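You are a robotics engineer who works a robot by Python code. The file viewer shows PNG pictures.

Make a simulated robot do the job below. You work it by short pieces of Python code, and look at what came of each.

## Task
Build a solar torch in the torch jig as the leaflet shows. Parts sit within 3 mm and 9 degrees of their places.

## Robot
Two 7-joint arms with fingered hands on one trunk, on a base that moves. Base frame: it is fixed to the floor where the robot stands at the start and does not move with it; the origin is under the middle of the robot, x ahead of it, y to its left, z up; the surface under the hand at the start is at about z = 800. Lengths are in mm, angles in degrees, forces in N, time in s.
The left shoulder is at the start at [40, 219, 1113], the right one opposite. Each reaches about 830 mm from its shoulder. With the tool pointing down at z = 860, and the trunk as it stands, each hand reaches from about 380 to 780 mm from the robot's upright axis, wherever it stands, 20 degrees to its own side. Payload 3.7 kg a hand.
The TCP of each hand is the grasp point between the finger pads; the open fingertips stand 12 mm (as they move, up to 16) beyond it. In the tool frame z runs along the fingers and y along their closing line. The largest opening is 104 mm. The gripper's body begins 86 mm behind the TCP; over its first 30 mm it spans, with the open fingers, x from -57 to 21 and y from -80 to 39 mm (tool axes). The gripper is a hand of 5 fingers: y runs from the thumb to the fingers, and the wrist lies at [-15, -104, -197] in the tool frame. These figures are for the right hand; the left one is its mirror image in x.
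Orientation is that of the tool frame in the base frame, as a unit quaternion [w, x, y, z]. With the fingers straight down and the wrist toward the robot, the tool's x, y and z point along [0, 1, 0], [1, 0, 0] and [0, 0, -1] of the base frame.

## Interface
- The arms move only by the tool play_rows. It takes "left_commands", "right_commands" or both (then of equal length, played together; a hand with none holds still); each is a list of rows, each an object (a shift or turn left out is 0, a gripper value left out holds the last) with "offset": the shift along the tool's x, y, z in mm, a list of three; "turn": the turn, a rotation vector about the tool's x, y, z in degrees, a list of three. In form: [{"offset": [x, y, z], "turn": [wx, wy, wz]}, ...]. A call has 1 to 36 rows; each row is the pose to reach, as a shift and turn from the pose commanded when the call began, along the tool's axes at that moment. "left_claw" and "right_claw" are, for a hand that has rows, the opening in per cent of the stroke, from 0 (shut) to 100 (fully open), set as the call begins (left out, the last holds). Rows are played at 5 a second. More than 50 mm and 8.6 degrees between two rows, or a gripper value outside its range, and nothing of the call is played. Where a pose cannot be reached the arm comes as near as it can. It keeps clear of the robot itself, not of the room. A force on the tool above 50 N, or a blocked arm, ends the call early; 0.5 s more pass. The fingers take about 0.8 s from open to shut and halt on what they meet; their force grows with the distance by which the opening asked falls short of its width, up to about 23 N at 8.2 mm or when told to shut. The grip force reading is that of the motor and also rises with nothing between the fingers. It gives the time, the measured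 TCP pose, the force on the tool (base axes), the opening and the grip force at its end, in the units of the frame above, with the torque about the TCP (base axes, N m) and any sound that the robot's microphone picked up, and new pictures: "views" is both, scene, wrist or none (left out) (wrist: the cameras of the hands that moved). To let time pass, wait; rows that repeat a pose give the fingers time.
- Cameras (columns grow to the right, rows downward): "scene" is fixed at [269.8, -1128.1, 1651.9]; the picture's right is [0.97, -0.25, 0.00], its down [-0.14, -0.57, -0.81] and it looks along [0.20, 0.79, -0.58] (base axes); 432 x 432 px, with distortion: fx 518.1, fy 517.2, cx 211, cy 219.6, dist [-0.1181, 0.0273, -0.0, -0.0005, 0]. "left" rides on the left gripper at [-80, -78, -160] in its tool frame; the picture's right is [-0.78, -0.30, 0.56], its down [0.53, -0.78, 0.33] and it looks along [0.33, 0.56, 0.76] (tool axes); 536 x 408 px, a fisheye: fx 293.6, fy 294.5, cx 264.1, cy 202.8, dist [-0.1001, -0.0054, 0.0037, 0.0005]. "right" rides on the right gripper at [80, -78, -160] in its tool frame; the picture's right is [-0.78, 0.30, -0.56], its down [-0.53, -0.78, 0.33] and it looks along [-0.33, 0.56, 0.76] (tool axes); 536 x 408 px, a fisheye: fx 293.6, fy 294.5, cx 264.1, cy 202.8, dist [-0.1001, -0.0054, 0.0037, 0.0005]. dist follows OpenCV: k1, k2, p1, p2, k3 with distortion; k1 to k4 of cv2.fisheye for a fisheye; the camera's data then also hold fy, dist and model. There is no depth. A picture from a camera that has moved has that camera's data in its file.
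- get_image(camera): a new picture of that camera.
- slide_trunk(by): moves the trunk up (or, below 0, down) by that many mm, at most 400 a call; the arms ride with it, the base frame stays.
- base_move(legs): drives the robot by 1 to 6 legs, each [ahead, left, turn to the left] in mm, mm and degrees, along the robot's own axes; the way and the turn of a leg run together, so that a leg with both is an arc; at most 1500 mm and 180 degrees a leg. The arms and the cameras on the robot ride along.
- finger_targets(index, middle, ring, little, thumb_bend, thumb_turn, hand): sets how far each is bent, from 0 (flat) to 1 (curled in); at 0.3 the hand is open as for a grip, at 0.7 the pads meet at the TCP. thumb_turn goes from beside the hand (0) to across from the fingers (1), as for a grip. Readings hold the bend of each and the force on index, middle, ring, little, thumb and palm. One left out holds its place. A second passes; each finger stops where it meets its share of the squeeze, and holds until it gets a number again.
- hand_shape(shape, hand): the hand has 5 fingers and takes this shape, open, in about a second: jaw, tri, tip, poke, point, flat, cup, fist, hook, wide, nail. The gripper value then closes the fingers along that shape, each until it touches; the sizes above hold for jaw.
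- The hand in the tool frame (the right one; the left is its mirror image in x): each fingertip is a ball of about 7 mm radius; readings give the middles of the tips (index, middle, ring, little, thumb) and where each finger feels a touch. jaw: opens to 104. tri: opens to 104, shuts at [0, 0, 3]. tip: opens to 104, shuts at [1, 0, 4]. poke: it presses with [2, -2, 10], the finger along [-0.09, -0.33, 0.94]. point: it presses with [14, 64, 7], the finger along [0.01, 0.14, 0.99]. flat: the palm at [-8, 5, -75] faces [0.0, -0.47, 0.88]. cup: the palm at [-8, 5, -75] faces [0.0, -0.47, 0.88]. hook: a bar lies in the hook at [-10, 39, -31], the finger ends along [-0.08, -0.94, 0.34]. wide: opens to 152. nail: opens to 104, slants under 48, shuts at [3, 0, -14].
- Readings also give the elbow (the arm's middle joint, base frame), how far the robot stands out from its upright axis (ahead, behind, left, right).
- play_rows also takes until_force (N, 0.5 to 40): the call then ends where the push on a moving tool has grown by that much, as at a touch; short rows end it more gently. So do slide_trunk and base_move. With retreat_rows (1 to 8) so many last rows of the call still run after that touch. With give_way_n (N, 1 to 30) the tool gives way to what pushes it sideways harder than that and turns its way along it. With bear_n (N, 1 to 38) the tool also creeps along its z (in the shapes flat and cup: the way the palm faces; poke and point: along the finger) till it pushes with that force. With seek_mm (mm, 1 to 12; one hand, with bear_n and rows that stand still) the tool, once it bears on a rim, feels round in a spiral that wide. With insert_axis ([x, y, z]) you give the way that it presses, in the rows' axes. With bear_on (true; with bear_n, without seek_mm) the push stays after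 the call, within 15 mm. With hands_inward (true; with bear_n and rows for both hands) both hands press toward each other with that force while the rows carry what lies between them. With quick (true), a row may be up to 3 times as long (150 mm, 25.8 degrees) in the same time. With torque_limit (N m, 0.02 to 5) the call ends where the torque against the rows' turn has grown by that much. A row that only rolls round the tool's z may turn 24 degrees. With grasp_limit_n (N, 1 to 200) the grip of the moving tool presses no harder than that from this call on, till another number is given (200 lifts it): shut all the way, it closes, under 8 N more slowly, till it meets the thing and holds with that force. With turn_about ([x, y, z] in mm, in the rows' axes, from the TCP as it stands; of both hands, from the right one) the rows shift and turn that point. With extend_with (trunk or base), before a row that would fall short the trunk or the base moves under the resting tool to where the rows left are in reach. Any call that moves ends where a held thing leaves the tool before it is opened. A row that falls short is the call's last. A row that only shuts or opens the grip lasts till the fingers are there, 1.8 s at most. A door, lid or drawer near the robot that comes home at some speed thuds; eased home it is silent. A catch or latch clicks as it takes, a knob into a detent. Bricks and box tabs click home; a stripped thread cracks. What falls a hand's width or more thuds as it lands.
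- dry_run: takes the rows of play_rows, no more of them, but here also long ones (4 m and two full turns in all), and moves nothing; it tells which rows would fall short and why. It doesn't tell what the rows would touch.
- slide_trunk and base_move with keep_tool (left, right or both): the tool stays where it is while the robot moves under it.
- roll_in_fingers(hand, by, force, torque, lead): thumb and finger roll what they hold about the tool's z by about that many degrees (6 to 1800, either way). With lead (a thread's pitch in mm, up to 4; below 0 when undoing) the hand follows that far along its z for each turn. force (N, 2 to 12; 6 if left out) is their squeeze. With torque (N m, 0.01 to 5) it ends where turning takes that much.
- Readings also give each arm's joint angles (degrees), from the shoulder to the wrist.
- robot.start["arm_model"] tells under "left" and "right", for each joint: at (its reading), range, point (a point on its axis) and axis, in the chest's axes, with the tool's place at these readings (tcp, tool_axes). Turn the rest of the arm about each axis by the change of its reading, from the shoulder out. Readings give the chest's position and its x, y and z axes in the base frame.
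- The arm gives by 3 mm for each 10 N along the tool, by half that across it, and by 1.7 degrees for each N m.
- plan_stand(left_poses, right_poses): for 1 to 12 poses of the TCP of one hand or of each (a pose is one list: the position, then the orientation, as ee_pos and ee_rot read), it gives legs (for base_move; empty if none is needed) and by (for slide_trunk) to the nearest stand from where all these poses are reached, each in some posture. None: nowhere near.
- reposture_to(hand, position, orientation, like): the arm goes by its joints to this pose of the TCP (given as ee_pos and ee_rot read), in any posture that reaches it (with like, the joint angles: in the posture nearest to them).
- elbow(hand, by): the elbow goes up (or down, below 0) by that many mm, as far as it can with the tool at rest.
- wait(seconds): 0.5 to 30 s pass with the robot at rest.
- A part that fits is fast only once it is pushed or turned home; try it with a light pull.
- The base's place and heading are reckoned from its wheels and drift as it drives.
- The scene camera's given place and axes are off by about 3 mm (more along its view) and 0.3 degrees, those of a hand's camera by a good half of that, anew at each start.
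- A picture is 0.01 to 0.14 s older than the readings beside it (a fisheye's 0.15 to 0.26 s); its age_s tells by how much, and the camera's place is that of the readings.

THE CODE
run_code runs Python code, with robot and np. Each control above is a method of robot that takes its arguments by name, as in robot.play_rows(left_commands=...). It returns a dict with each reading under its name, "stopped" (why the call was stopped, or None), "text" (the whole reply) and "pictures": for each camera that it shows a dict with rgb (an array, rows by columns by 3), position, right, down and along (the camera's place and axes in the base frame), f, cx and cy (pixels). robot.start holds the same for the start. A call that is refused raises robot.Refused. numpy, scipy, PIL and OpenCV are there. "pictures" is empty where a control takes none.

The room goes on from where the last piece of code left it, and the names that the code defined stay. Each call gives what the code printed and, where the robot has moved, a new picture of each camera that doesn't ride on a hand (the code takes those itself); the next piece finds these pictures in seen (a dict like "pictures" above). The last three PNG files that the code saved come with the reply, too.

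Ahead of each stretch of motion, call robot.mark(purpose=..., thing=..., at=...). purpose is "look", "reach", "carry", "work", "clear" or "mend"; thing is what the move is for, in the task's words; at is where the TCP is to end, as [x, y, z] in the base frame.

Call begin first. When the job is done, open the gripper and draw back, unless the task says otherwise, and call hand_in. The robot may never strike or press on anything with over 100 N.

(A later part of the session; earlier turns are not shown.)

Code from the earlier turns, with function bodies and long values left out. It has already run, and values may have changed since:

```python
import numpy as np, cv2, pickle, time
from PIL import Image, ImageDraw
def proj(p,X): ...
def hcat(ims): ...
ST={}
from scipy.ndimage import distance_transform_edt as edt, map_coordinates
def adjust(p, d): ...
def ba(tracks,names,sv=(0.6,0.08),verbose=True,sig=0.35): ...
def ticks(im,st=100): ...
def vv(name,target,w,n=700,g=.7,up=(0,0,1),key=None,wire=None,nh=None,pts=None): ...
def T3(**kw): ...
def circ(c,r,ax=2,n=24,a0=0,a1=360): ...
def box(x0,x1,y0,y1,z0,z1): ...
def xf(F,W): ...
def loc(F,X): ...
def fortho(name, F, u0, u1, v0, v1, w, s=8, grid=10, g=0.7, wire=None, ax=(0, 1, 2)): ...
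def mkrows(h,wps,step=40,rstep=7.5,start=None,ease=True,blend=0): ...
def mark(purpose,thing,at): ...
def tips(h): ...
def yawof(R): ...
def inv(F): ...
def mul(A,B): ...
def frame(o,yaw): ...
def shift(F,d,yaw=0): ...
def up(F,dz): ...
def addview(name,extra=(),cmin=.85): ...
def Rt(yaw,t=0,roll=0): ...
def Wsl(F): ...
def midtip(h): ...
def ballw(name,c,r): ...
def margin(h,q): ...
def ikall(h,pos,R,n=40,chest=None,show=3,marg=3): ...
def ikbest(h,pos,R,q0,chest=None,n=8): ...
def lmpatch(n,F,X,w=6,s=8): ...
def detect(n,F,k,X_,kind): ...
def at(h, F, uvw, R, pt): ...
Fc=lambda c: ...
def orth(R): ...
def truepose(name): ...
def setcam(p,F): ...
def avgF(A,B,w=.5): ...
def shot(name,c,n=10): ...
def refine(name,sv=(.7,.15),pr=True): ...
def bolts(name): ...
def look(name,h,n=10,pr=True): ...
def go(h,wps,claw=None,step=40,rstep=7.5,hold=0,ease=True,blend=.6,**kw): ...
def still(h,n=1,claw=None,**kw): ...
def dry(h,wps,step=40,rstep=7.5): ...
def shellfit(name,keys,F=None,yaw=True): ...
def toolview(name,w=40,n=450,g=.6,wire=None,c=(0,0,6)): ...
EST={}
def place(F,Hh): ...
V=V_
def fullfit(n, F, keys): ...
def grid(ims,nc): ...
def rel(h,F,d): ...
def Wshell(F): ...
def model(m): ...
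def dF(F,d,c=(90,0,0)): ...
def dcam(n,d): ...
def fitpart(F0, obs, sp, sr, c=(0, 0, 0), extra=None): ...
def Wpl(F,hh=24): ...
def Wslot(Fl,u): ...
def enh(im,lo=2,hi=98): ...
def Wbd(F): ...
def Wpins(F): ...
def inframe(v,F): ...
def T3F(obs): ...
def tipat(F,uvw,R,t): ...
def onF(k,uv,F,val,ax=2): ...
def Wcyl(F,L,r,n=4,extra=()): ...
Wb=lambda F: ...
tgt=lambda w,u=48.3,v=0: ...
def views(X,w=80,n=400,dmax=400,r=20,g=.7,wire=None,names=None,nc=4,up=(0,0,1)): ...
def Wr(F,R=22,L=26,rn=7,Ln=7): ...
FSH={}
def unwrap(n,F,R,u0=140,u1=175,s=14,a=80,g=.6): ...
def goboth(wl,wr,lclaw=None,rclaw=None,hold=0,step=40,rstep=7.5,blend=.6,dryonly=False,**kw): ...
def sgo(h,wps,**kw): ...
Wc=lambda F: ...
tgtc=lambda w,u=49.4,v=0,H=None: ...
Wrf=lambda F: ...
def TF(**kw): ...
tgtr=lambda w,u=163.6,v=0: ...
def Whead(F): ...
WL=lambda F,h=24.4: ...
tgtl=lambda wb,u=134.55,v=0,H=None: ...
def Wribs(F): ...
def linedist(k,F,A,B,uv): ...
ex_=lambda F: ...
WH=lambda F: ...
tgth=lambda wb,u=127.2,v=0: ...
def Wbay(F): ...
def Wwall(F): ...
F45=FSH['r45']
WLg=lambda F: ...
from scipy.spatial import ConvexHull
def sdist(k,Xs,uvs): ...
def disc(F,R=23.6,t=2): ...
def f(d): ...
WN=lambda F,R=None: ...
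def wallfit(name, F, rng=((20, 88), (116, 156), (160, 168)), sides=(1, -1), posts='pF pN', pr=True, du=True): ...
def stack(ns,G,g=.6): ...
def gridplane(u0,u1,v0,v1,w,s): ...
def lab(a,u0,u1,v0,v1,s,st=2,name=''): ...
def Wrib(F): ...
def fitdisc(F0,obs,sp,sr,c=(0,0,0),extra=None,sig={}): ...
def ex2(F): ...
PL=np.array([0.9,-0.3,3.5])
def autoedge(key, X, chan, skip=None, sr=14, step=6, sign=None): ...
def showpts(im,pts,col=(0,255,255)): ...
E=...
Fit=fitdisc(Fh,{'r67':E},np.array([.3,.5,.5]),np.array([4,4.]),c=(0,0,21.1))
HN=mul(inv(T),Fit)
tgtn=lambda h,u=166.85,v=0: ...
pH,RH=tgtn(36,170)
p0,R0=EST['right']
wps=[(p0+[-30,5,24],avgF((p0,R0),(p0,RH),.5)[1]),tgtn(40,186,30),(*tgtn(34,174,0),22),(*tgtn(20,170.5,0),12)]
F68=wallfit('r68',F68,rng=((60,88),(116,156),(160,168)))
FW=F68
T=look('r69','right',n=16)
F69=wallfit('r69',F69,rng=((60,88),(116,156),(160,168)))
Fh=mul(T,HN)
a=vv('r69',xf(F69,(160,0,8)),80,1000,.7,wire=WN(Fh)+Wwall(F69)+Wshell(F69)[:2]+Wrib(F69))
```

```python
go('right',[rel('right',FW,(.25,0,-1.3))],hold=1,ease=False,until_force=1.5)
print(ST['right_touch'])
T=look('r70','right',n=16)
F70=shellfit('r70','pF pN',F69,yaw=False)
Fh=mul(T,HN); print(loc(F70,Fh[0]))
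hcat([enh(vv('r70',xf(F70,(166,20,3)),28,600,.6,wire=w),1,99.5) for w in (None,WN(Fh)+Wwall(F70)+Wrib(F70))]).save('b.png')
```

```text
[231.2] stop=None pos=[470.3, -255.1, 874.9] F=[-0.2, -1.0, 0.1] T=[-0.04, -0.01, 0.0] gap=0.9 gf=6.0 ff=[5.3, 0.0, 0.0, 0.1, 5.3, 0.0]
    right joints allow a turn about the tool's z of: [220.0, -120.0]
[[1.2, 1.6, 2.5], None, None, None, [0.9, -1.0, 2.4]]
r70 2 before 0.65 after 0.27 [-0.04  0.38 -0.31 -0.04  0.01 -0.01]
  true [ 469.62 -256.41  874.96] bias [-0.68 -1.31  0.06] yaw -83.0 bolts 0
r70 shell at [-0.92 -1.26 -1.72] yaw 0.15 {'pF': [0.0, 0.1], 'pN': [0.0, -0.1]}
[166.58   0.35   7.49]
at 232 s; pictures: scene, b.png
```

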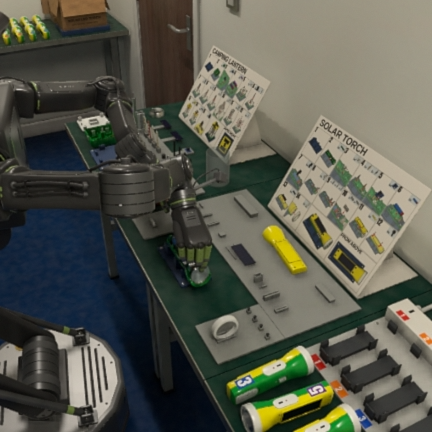

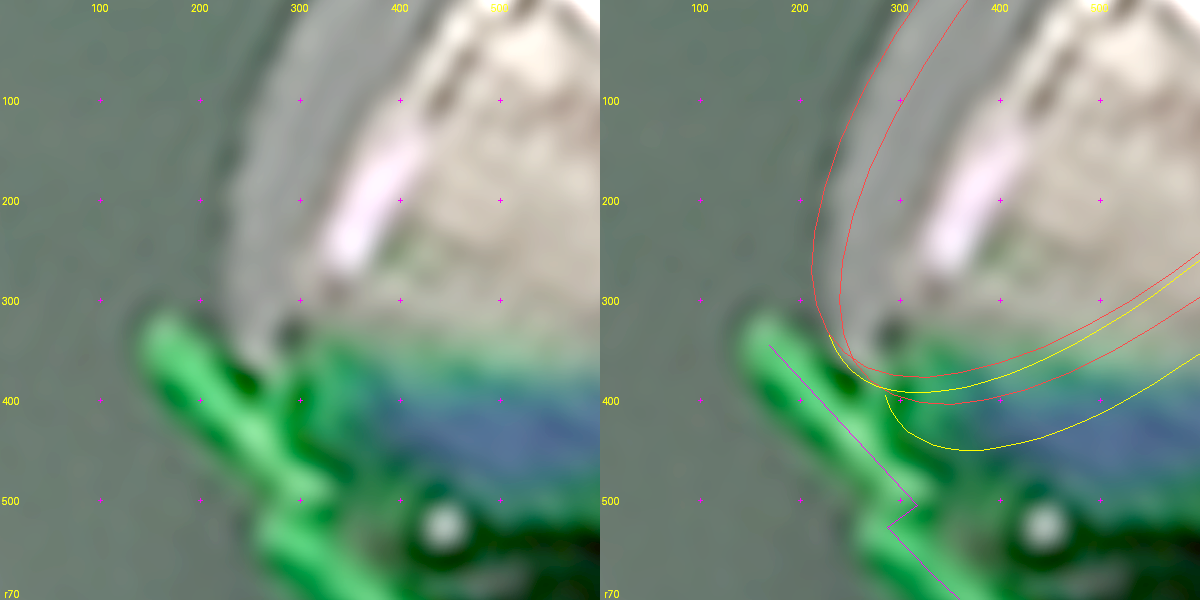

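```python
obs={};ims=[]
for n in ['r67','r68','r69','r70']:
    toolview(n,62,800,.8,c=HN[0]); Tn=truepose(n); V[n+'i']=inframe(V[n+'t'],Tn); V[n+'i']['rgb']=V[n+'t']['rgb']
hcat([enh(toolview(n,62,800,.8,wire=WN(HN),c=HN[0]),1,99.5).resize((600,600)) for n in ['r67','r68','r70']]).save('a.png')
```

```text
at 232 s; pictures: a.png
```

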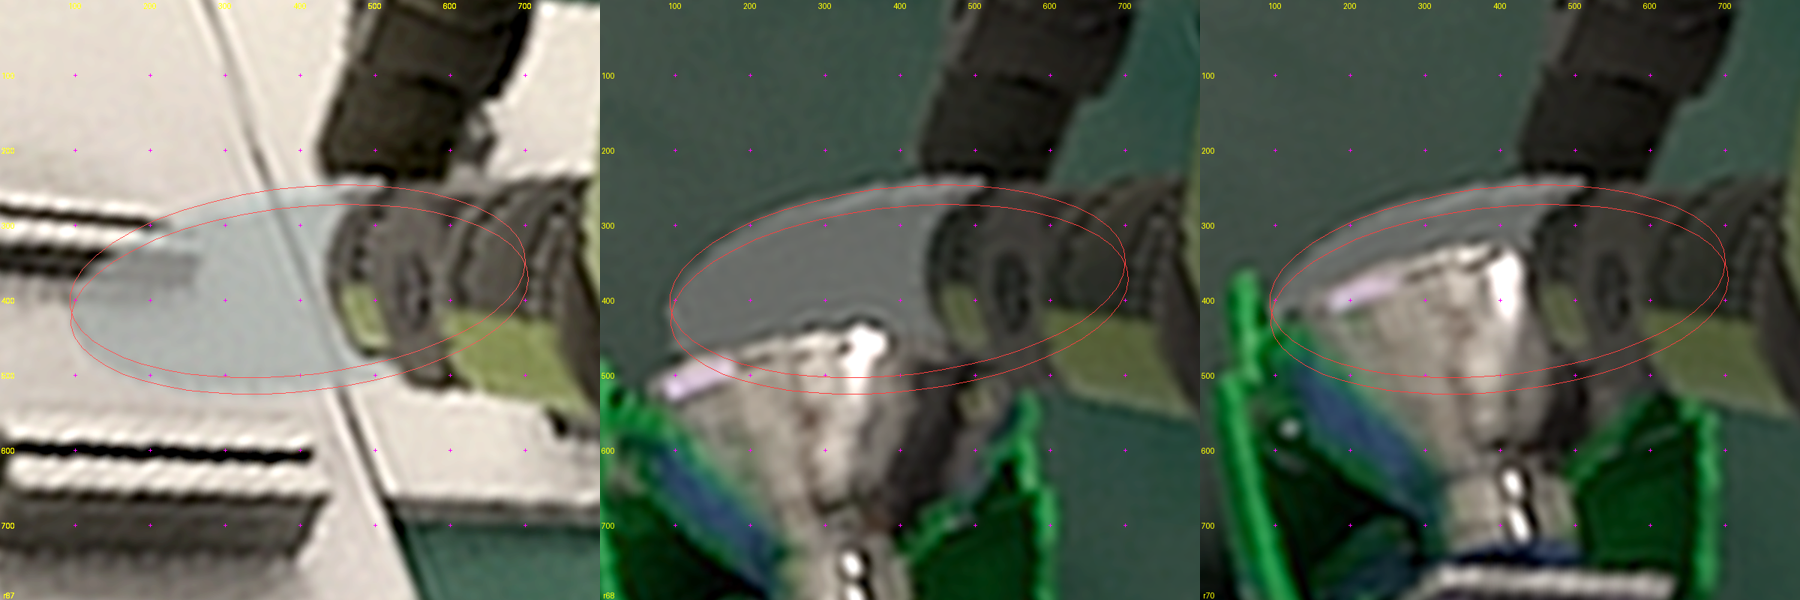

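```python
X=disc(HN,23.6,2.1)
lum=lambda a:a[...,0]*.5+a[...,2]*.5
E67=autoedge('r67i',X,lambda a:a[...,0],skip=lambda a:a[0]>420 or (a[1]<410 and a[0]<230) or abs(a[0]-355)<30 and a[1]<300,sr=18,sign=1)
E68=autoedge('r68i',X,lum,skip=lambda a:a[0]>500 or a[1]>465,sr=20,sign=-1)
E70=autoedge('r70i',X,lum,skip=lambda a:a[0]>500 or a[1]>385,sr=20,sign=-1)
fits={}
for nm,ob in [('67+68',{'r67i':E67,'r68i':E68}),('68',{'r68i':E68}),('70',{'r70i':E70})]:
    Ft=fitdisc(HN,ob,np.array([.4,.5,.5]),np.array([1.5,2.]),c=(0,0,21.1)); fits[nm]=Ft
    print(nm,loc(F70,xf(mul(truepose('r70'),Ft),np.array([(0,21,-10.),(0,-21,-10.),(0,0,21.),(0,0,-23.6)]))))
hcat([showpts(enh(toolview(n,62,800,.8,wire=WN(fits['67+68']),c=HN[0]),1,99.5),E).resize((600,600)) for n,E in [('r67',E67),('r68',E68),('r70',E70)]]).save('a.png')
```

```text
[0.34 0.04 0.59 0.68 1.8 ] [-5.5 -5.6  1.3 -1.7  1.9  1.7  0.7 -0.2 -2.  -0.1  1.3  1.  -0.9 -2.4 -0.2 -1.3 -0.8 -0.9 -0.5 -0.4 -0.7  0.6  1.7  0.8  1.  -0.7  1.3  0.1  0.4  1.4  1.6
  1.6  1.7  1.5  1.6  1.1  2.3  0.6 -0.9 -1.5 -1.9 -2.1 -0.7 -0.6 -1.1  0.3  0.7  0.9  1.2  1.2  1.3  0.3 -1.2 -0.4  0.4  1.1  0.9  0.1  1.2  0.5  0.9]
67+68 [[165.79  21.42  -1.8 ]
 [167.29 -20.56  -2.02]
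 [166.96   0.29  29.09]
 [166.36   0.49 -15.51]]
[0.58 0.28 0.48 3.05 1.77] [ 0.4 -0.8 -0.6  0.4  0.5  0.6  0.6  0.5 -0.1  0.1  1.3  0.6 -0.4 -0.7 -1.  -1.3 -0.  -0.  -0.6  0.6  0.9  0.9  1.1  1.   0.9 -0.2 -1.8 -1.1 -0.4  0.3  1.4
  0.6  1.   2.   0.9]
68 [[164.74  21.63  -1.86]
 [166.23 -20.35  -2.1 ]
 [167.19   0.52  28.97]
 [164.74   0.69 -15.56]]
[ 0.58 -0.15  0.62  1.96  1.56] [ 0.3 -0.8 -0.6  0.5  0.6  0.5  0.8  0.5  1.4 -0.3 -0.9 -1.3 -0.3 -0.3 -0.6  0.7  0.7  0.8  0.8  0.9  0.8  0.1 -1.7 -1.1 -0.4  0.2  1.4 -0.3  1.2  1.3  0.8]
70 [[165.42  21.22  -1.76]
 [166.75 -20.76  -1.98]
 [167.19   0.1   29.11]
 [165.6    0.29 -15.46]]
at 232 s; pictures: a.png
```

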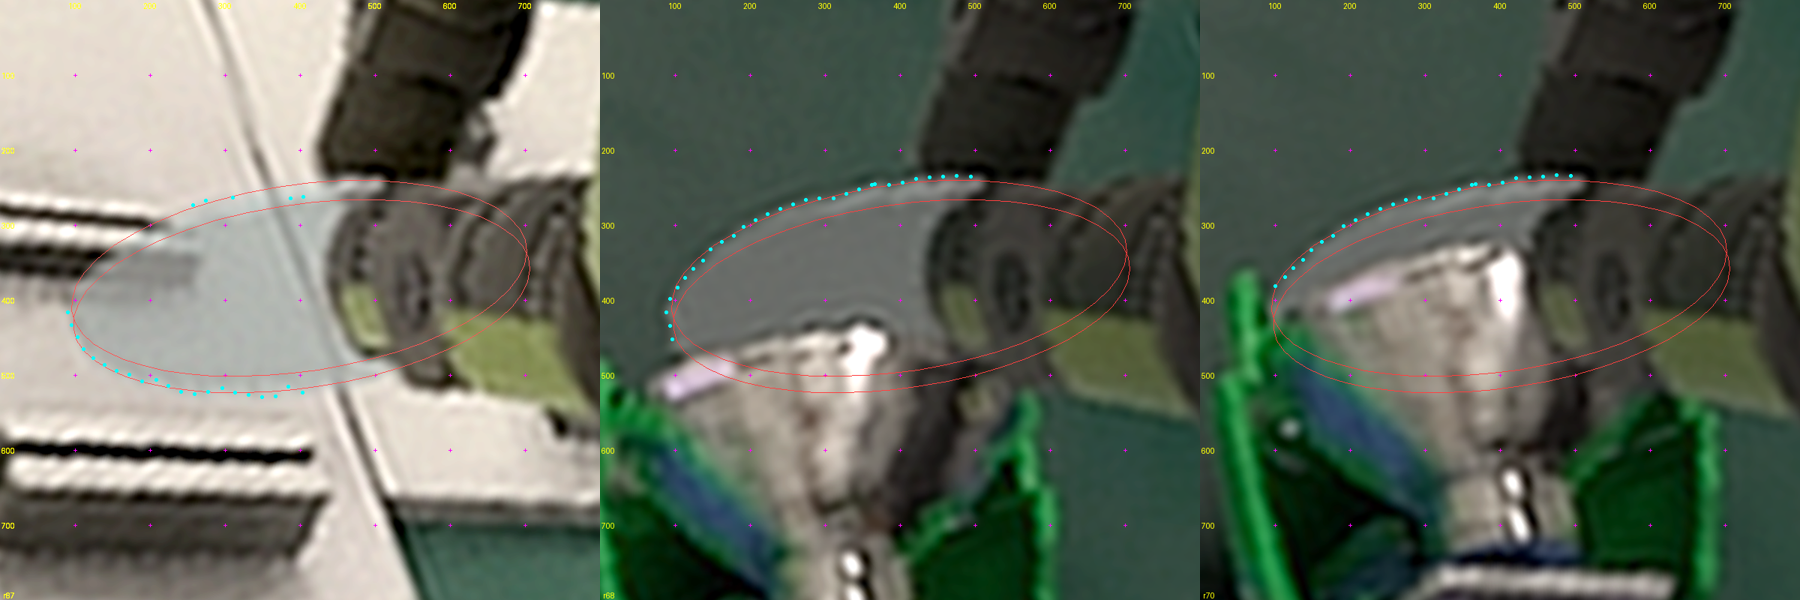

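```python
HN=avgF(HN,fits['67+68'],.8); FW=F70
print(loc(FW,mul(EST['right'],HN)[0]))
go('right',[(*tgtn(7.6,167.05,0),1),(*tgtn(6.0,167.05,0),.9)],hold=1,ease=False,blend=0,until_force=1.5)
print(ST['right_touch'])
T=look('r71','right',n=12)
F71=shellfit('r71','pF pN',F70,yaw=False)
Fh=mul(T,HN); print(loc(F71,xf(Fh,np.array([(0,21,-10.),(0,-21,-10.),(0,0,0.)]))))
hcat([enh(vv('r71',xf(F71,(166,18,5)),34,650,.6,wire=w),1,99.5) for w in (None,WN(Fh)+Wwall(F71)+Wrib(F71))]).save('b.png')
```

```text
[166.66   0.38   7.97]
[233.2] stop=None pos=[470.8, -256.3, 871.2] F=[-0.1, 0.1, 1.1] T=[-0.01, -0.01, 0.01] gap=0.9 gf=5.8 ff=[5.3, 0.1, 0.0, 0.1, 5.7, 0.0]
    right joints allow a turn about the tool's z of: [220.0, -120.0]
[[1.4, 1.4, 2.4], None, None, None, [0.7, -0.8, 4.4]]
r71 5 before 1.70 after 0.50 [-0.67  0.51 -1.14 -0.02 -0.02 -0.06]
  true [ 469.04 -257.17  873.22] bias [-1.76 -0.87  2.02] yaw -84.5 bolts 1
r71 shell at [-0.73 -2.26 -1.72] yaw 0.15 {'pF': [0.0, 0.1], 'pN': [0.0, -0.1]}
[[167.36  21.46  -3.82]
 [167.41 -20.54  -3.71]
 [167.39   0.48   6.24]]
at 233 s; pictures: scene, b.png
```

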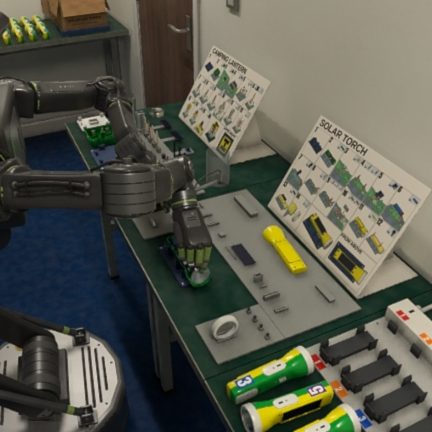

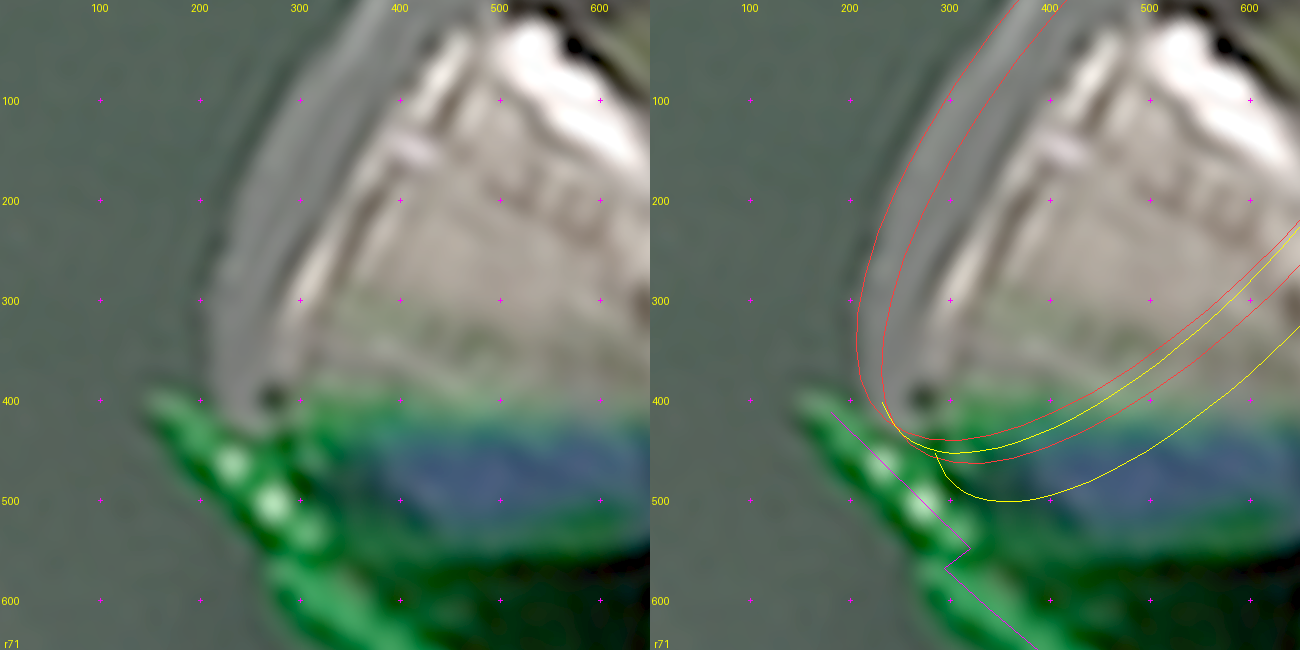

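```python
r=still('right',1,claw=6)
T=look('r72','right',n=10); shot('s18','scene')
F72=shellfit('r72','pF pN',F71,yaw=False)
Ft=shift(F72,(166.85,0,-.5))
hcat([enh(vv('r72',xf(F72,(166,10,8)),56,750,.6,wire=WN(Ft)+Wwall(F72)),1,99.5),vv('s18',xf(F72,(166,0,5)),90,600,.7,wire=WN(Ft))]).save('b.png')
```

```text
[234.1] stop=None pos=[470.7, -256.4, 870.8] F=[-0.3, -0.1, 0.5] T=[0.02, 0.0, -0.02] gap=3.7 gf=0.0 ff=[0.1, 0.1, 0.0, 0.0, 0.0, 0.0]
    right joints allow a turn about the tool's z of: [220.0, -120.0]
   tips [1.6, 7.6, 4.0] [-0.3, -8.3, 3.2] touch None meanF [-0.06, 0.12, 0.63]
r72 4 before 1.01 after 0.27 [-0.49  0.8  -0.29 -0.01 -0.01 -0.13]
  true [ 468.95 -257.84  872.4 ] bias [-1.75 -1.44  1.6 ] yaw -84.4 bolts 1
r72 shell at [-0.54 -2.13 -1.72] yaw 0.15 {'pF': [0.0, 0.1], 'pN': [0.0, -0.1]}
at 235 s; pictures: scene, b.png
```

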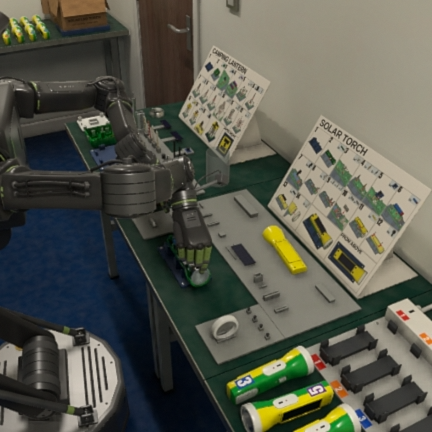

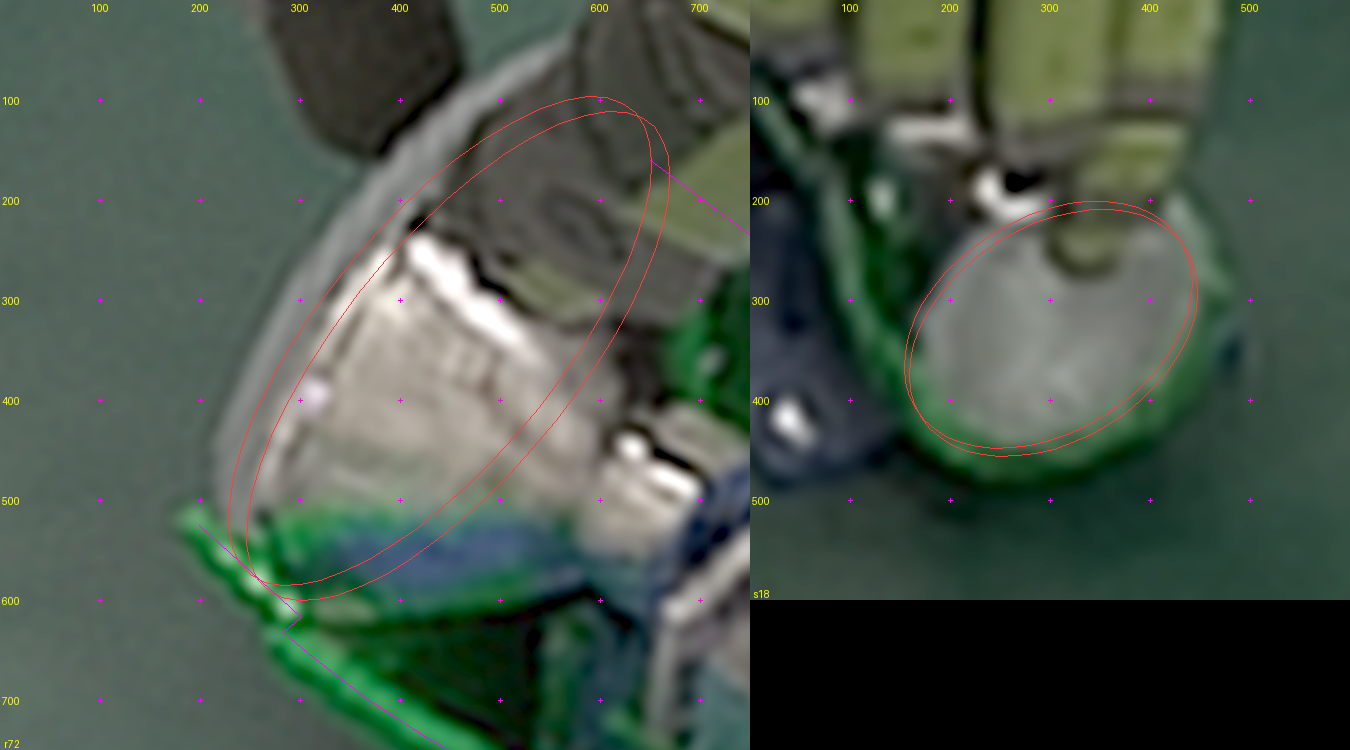

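```python
out={}
for n,F in [('r71',F71),('r72',F72)]:
    Fg=shift(F,(167.3,0,5.5)); vv(n,xf(F,(166,10,12)),56,750,.6)
    E=autoedge(n,disc(Fg,23.6,2.1),lum,skip=lambda a:a[0]>560 or a[1]>540 or (a[0]>330 and a[1]>350),sr=22,sign=-1)
    Ft=fitdisc(Fg,{n:E},np.array([1,.4,1.5]),np.array([2,1.5]),c=(0,0,-9)); out[n]=(Ft,E)
    print(n,loc(F,xf(Ft,np.array([(0,21,-10.),(0,-21,-10.),(0,0,0.),(0,0,23.6)]))))
hcat([showpts(enh(vv(n,xf(F,(166,10,12)),56,750,.6,wire=WN(out[n][0])+Wwall(F)),1,99.5),out[n][1]) for n,F in [('r71',F71),('r72',F72)]]).save('a.png')
print(loc(F72,xf(T,np.array(ST['right_fingertips'])[[0,4]])))
```

```text
[-0.13  0.12 -0.67  2.55 -0.1 ] [ 0.8 -0.6 -0.5  0.5  0.  -0.8 -0.9  0.4  0.5  0.5  0.5  0.5  0.7  0.1 -1.6 -1.2 -0.4  0.2 -0.8 -0.4  0.7  0.7  1.3  0.7  1.1  0.1 -2.4 -0.2  1.7  2.3 -4.5
 -1.1  2.1 -0.1  0.3 -0.4  1.3 -0.1]
r71 [[167.16  21.12  -5.17]
 [167.09 -20.88  -5.17]
 [167.57   0.12   4.82]
 [168.62   0.12  28.39]]
[ 1.16  0.37  0.26 -1.82  2.02] [ 0.1  0.4  0.3  1.4  1.1  0.4 -0.3 -0.6 -0.7 -0.7 -0.7 -0.5 -0.2  0.3  0.3 -1.1 -0.8 -0.1 -0.  -1.  -0.3 -0.1  0.2  1.2  0.7  1.1  0.8  1.4 -0.4 -1.4 -0.5
 -0.4 -0.1  0.9  1.2  0.9  0.2 -0.9  1.3]
r72 [[167.75  21.36  -4.25]
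 [169.23 -20.62  -4.22]
 [168.17   0.37   5.76]
 [167.43   0.35  29.35]]
[[175.48   0.7   26.58]
 [159.48   0.19  25.79]]
at 235 s; pictures: a.png
```

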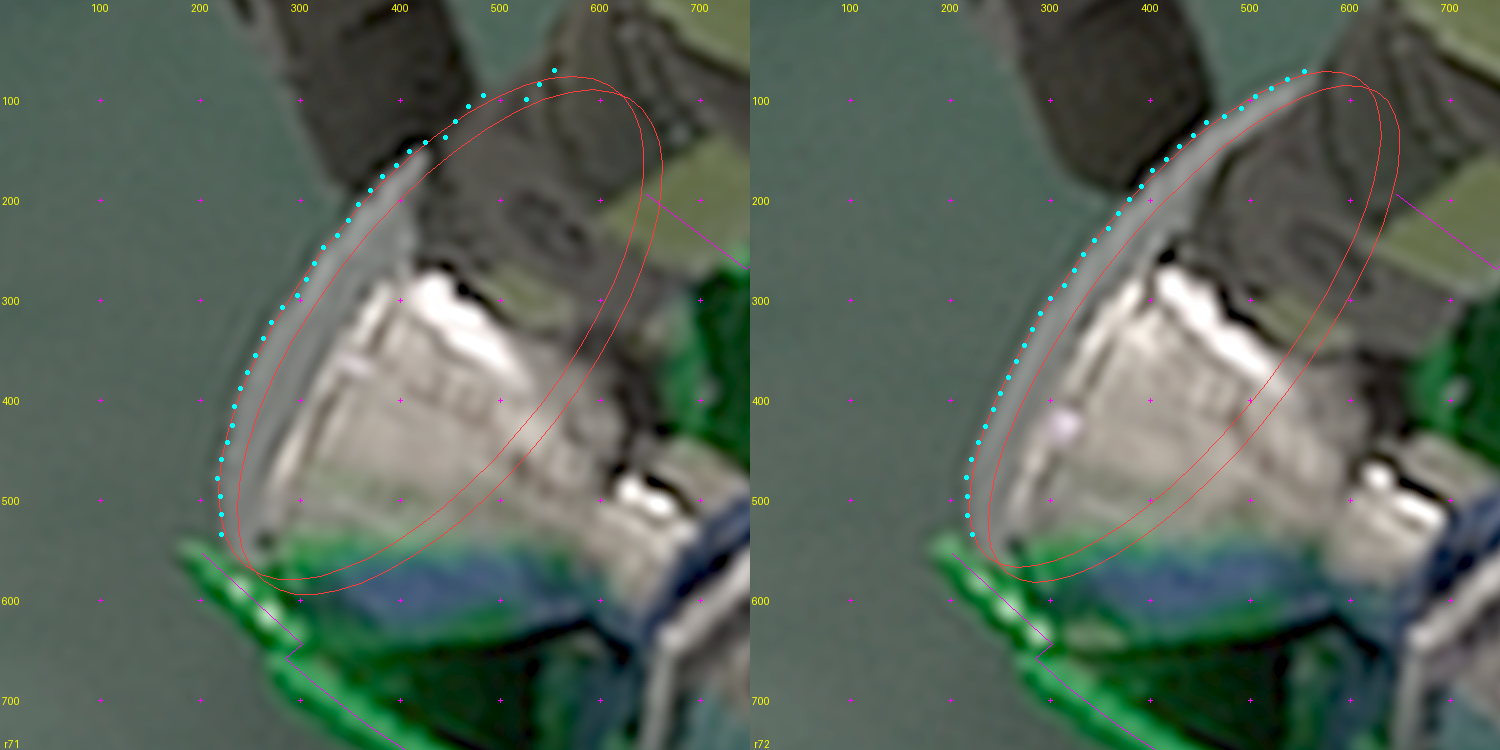

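```python
mark('mend','lens',EST['right'][0]+FW[1]@[-1,0,0])
r=still('right',1,claw=0,grasp_limit_n=6)
p0,R0=EST['right']
go('right',[(p0+[0,0,1.6],R0,1.6),(p0+FW[1]@[-1.1,0,1.6],R0,1.1)],hold=1,ease=False,blend=0)
T=look('r73','right',n=10)
F73=shellfit('r73','pF pN',F72,yaw=False)
Fg=mul(T,HN); print(loc(F73,Fg[0])); vv('r73',xf(F73,(166,10,12)),56,750,.6)
E=autoedge('r73',disc(Fg,23.6,2.1),lum,skip=lambda a:a[0]>420 or a[1]>535 or (a[0]>330 and a[1]>350),sr=22,sign=-1)
Ft=fitdisc(Fg,{'r73':E},np.array([.3,.4,.8]),np.array([1.,1.]),c=(0,0,21))
print(loc(F73,xf(Ft,np.array([(0,21,-10.),(0,-21,-10.),(0,0,0.),(0,0,23.6)]))))
hcat([showpts(enh(vv(n,xf(F,(166,10,12)),56,750,.6,wire=WN(W_)+Wwall(F)),1,99.5),E_) for n,F,W_,E_ in [('r73',F73,Fg,E),('r73',F73,Ft,[])]]).save('a.png')
```

```text
[235.2] stop=None pos=[470.7, -256.3, 871.3] F=[1.2, -0.6, 2.1] T=[0.05, -0.01, -0.03] gap=0.0 gf=6.1 ff=[3.7, 0.0, 0.0, 0.0, 3.8, 0.1]
    right joints allow a turn about the tool's z of: [220.0, -120.0]
   tips [0.5, 5.3, 4.3] [0.2, -6.6, 2.9] touch [[1.9, -0.1, 4.9], None, None, None, [1.3, -2.8, 4.7]] meanF [0.17, 0.06, 0.23]
[236.1] stop=None pos=[469.8, -255.5, 872.1] F=[0.9, -0.4, 0.4] T=[-0.01, 0.0, -0.04] gap=0.0 gf=5.7 ff=[5.7, 0.0, 0.0, 0.0, 5.7, 0.0]
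    right joints allow a turn about the tool's z of: [220.0, -120.0]
r73 6 before 1.81 after 0.58 [-0.13  1.45 -0.71 -0.03  0.01 -0.05]
  true [ 468.92 -257.33  874.02] bias [-0.88 -1.83  1.92] yaw -84.5 bolts 1
r73 shell at [-0.54 -2.38 -1.72] yaw 0.15 {'pF': [0.0, 0.1], 'pN': [-0.1, -0.1]}
[167.34   0.44   7.04]
[-0.55 -0.55 -1.17  0.66  1.21] [-0.4 -0.6 -0.3  0.6 -0.5  0.  -0.6 -0.8  0.7 -1.8 -1.4 -1.5  0.7  1.2]
[[165.94  20.85  -4.2 ]
 [166.91 -21.14  -4.06]
 [166.55  -0.11   5.87]
 [166.83  -0.03  29.47]]
at 236 s; pictures: scene, a.png
```

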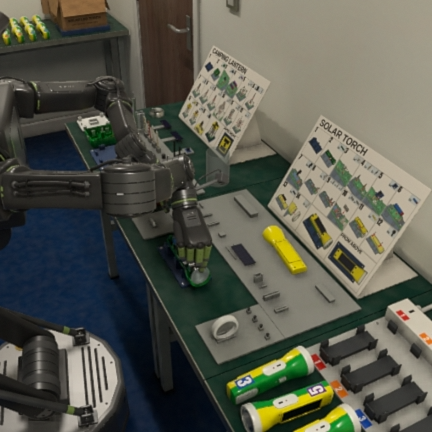

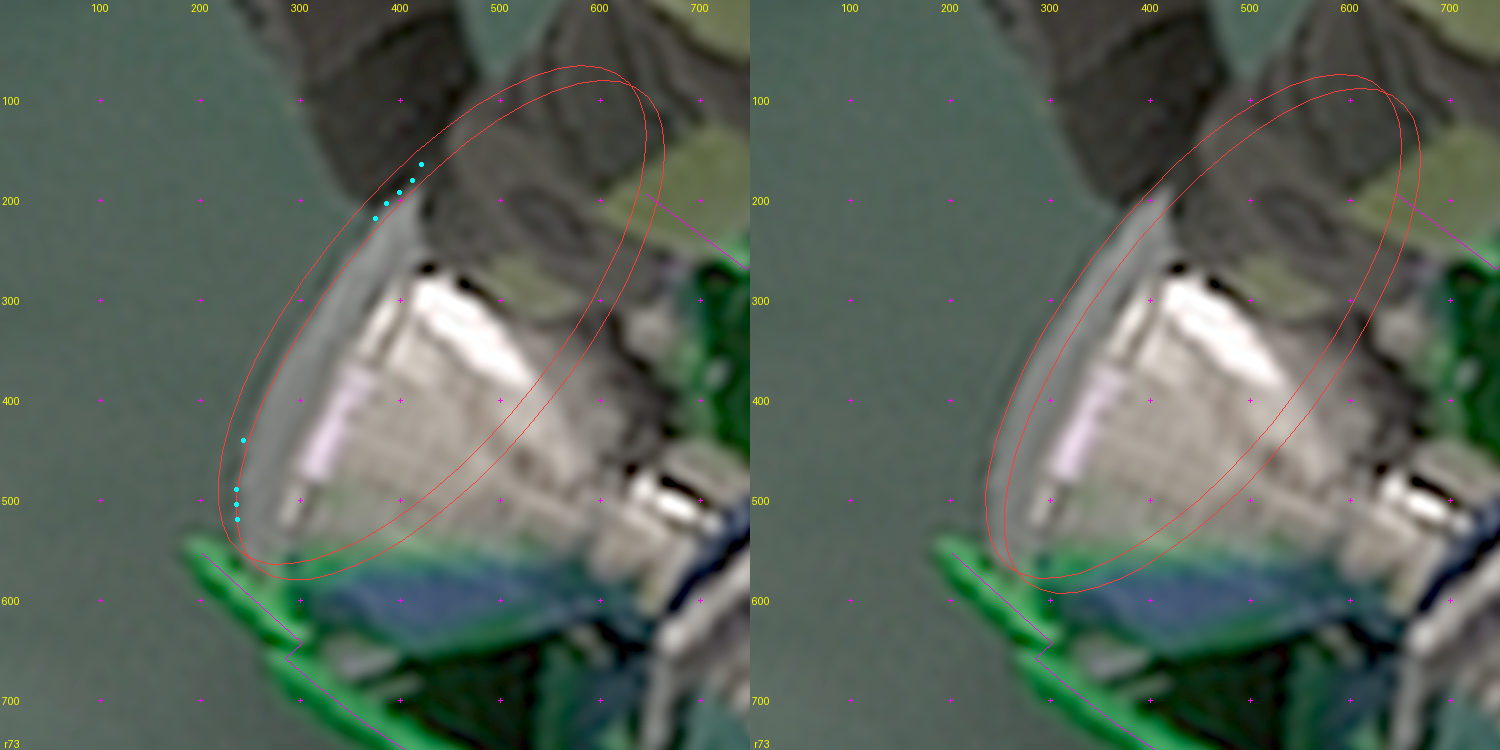

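```python
r=still('right',1,claw=6)
T=look('r74','right',n=10); shot('s19','scene')
F74=shellfit('r74','pF pN',F73,yaw=False)
Ft=shift(F74,(166.85,0,-.5))
hcat([enh(vv('r74',xf(F74,(166,10,12)),56,750,.6,wire=WN(Ft)+Wwall(F74)),1,99.5),vv('s19',xf(F74,(166,0,5)),90,600,.7,wire=WN(Ft))]).save('b.png')
```

```text
[237.4] stop=None pos=[469.8, -255.4, 871.9] F=[0.3, 0.1, 0.0] T=[0.03, 0.01, -0.03] gap=5.3 gf=0.1 ff=[0.1, 0.1, 0.0, 0.0, 0.0, 0.0]
    right joints allow a turn about the tool's z of: [220.0, -120.0]
   tips [0.6, 10.1, 4.1] [0.2, -10.3, 2.6] touch None meanF [-0.21, -0.03, 0.16]
r74 6 before 1.33 after 0.56 [-0.04  0.89 -0.68 -0.03  0.   -0.04]
  true [ 469.   -257.08  873.93] bias [-0.8  -1.68  2.03] yaw -84.5 bolts 1
r74 shell at [-0.54 -2.38 -1.72] yaw 0.15 {'pF': [0.0, 0.1], 'pN': [0.0, -0.1]}
at 238 s; pictures: scene, b.png
```

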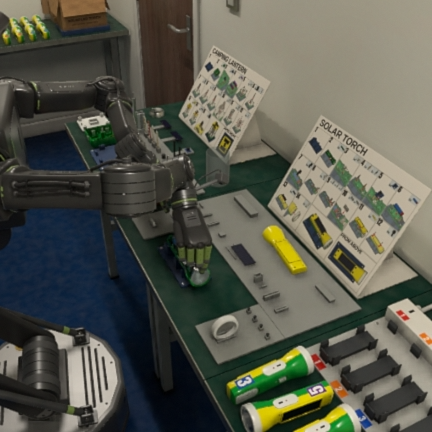

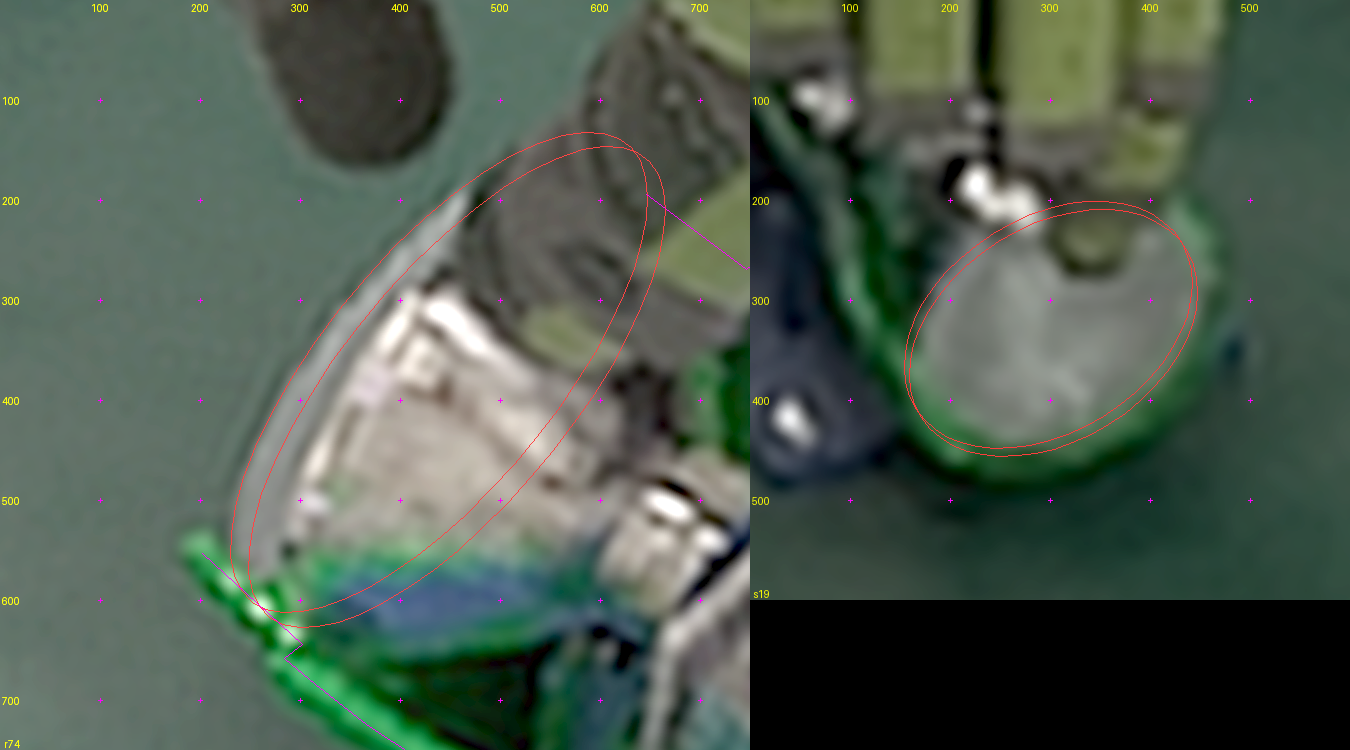

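```python
p0,R0=EST['right']
pV=xf(F45,(200,62,56)); RV=Rt(4,0,-4)
mark('clear','lens',pV)
sgo('right',[(p0+[0,0,14],R0,10),(p0+[10,0,28],Rt(-78,5),25),(pV,RV)],claw=20,hold=1,blend=.3)
T=look('r75','right')
F75=shellfit('r75','pF pN',FW,yaw=False); F75=wallfit('r75',F75,rng=((40,88),(116,156),(160,168))); FSH['r75']=F75; FW=F75
fortho('r75',F75,60,185,-32,32,0,s=10,grid=5,g=.7,wire=Wwall(F75)+Wrf(shift(F75,(164,0,0)))[:1]+[(w,(0,255,255)) for w in WN(shift(F75,(166.85,0,-.5)))]).save('a.png')
fortho('r75',F75,60,185,-32,32,0,s=10,grid=5,g=.7).save('b.png')
```

```text
15 rows: every row is in reach
right fingertips at the last pose, as now bent (base frame): [[546.0, -277.0, 894.0], [531.0, -284.0, 947.0], [530.0, -300.0, 956.0], [530.0, -312.0, 962.0], [525.0, -280.0, 895.0]]
[241.3] stop=None pos=[535.8, -281.1, 897.0] F=[-0.3, -0.5, -0.1] T=[0.01, 0.03, -0.02] gap=18.6 gf=0.1 ff=[0.0, 0.0, 0.1, 0.1, 0.0, 0.1]
    right joints allow a turn about the tool's z of: [320.0, -20.0]
r75 71 before 0.43 after 0.17 [-0.13  0.27 -0.06 -0.03  0.03  0.1 ]
  true [ 535.8  -280.88  897.79] bias [0.   0.22 0.79] yaw 3.7 bolts 1
r75 shell at [-0.54 -0.51 -1.72] yaw 0.15 {'pF': [0.0, -0.0], 'pN': [-0.1, -0.0]}
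r75 51 shell [-0.44 -0.06 -1.72] yaw -0.41 rms 0.14
at 241 s; pictures: scene, a.png, b.png
```

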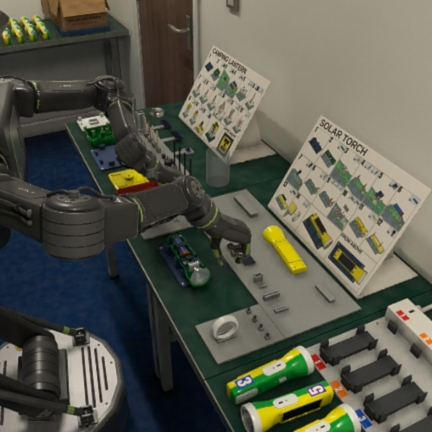

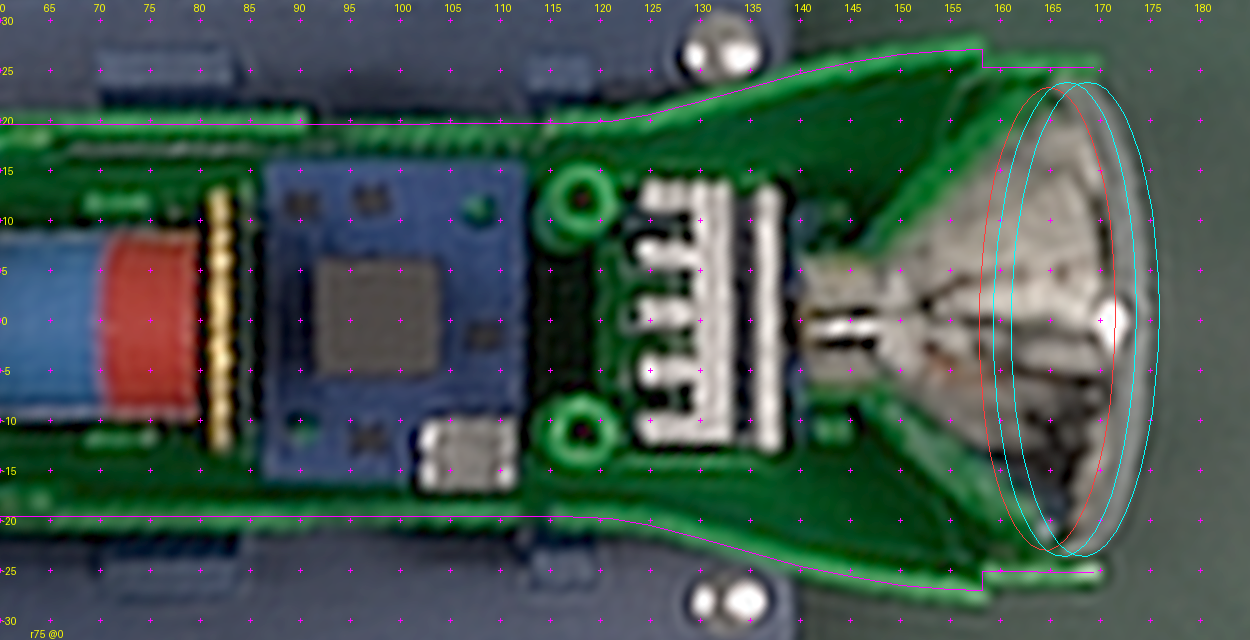

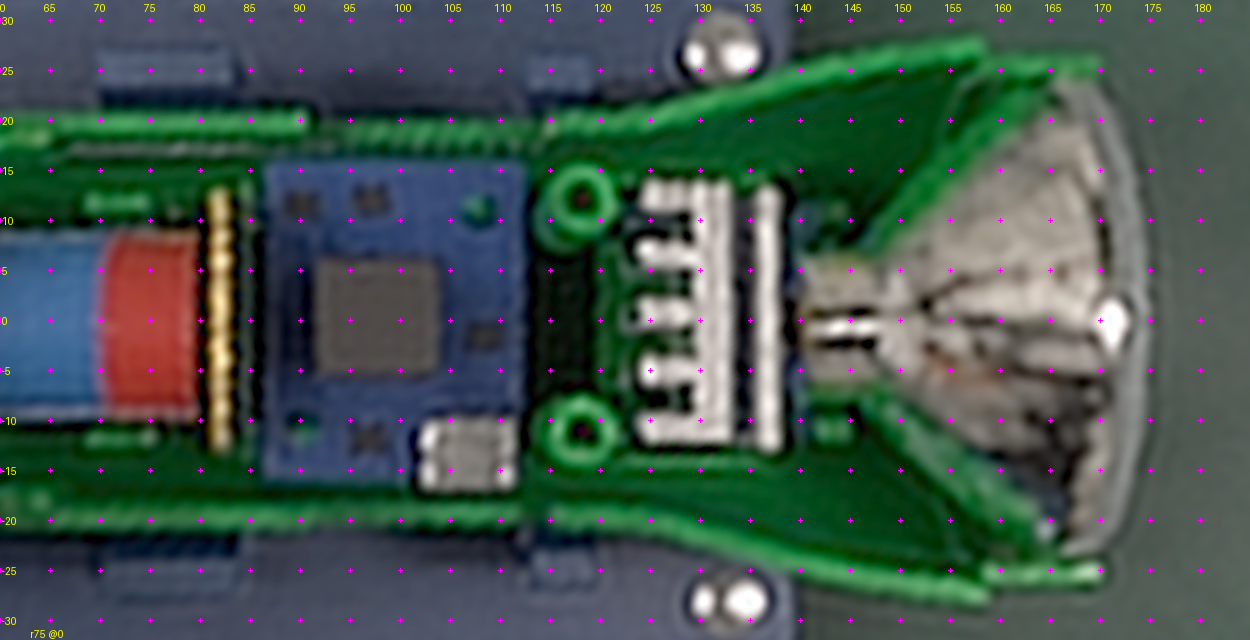

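```python
shot('l38','left'); addview('l38'); bolts('l38'); refine('l38')
grid([enh(vv(n,(470,39,815),44,640,.7),.5,99.8) for n in ['l37','l13','l19','l11']],2).save('a.png')
grid([enh(vv(n,(402,28,815),44,640,.7),.5,99.8) for n in ['l37','l19','l26','r32']],2).save('b.png')
```

```text
l38 12 before 0.72 after 0.42 [ 0.3  -0.22  0.26  0.07  0.03 -0.04]
at 241 s; pictures: a.png, b.png
```

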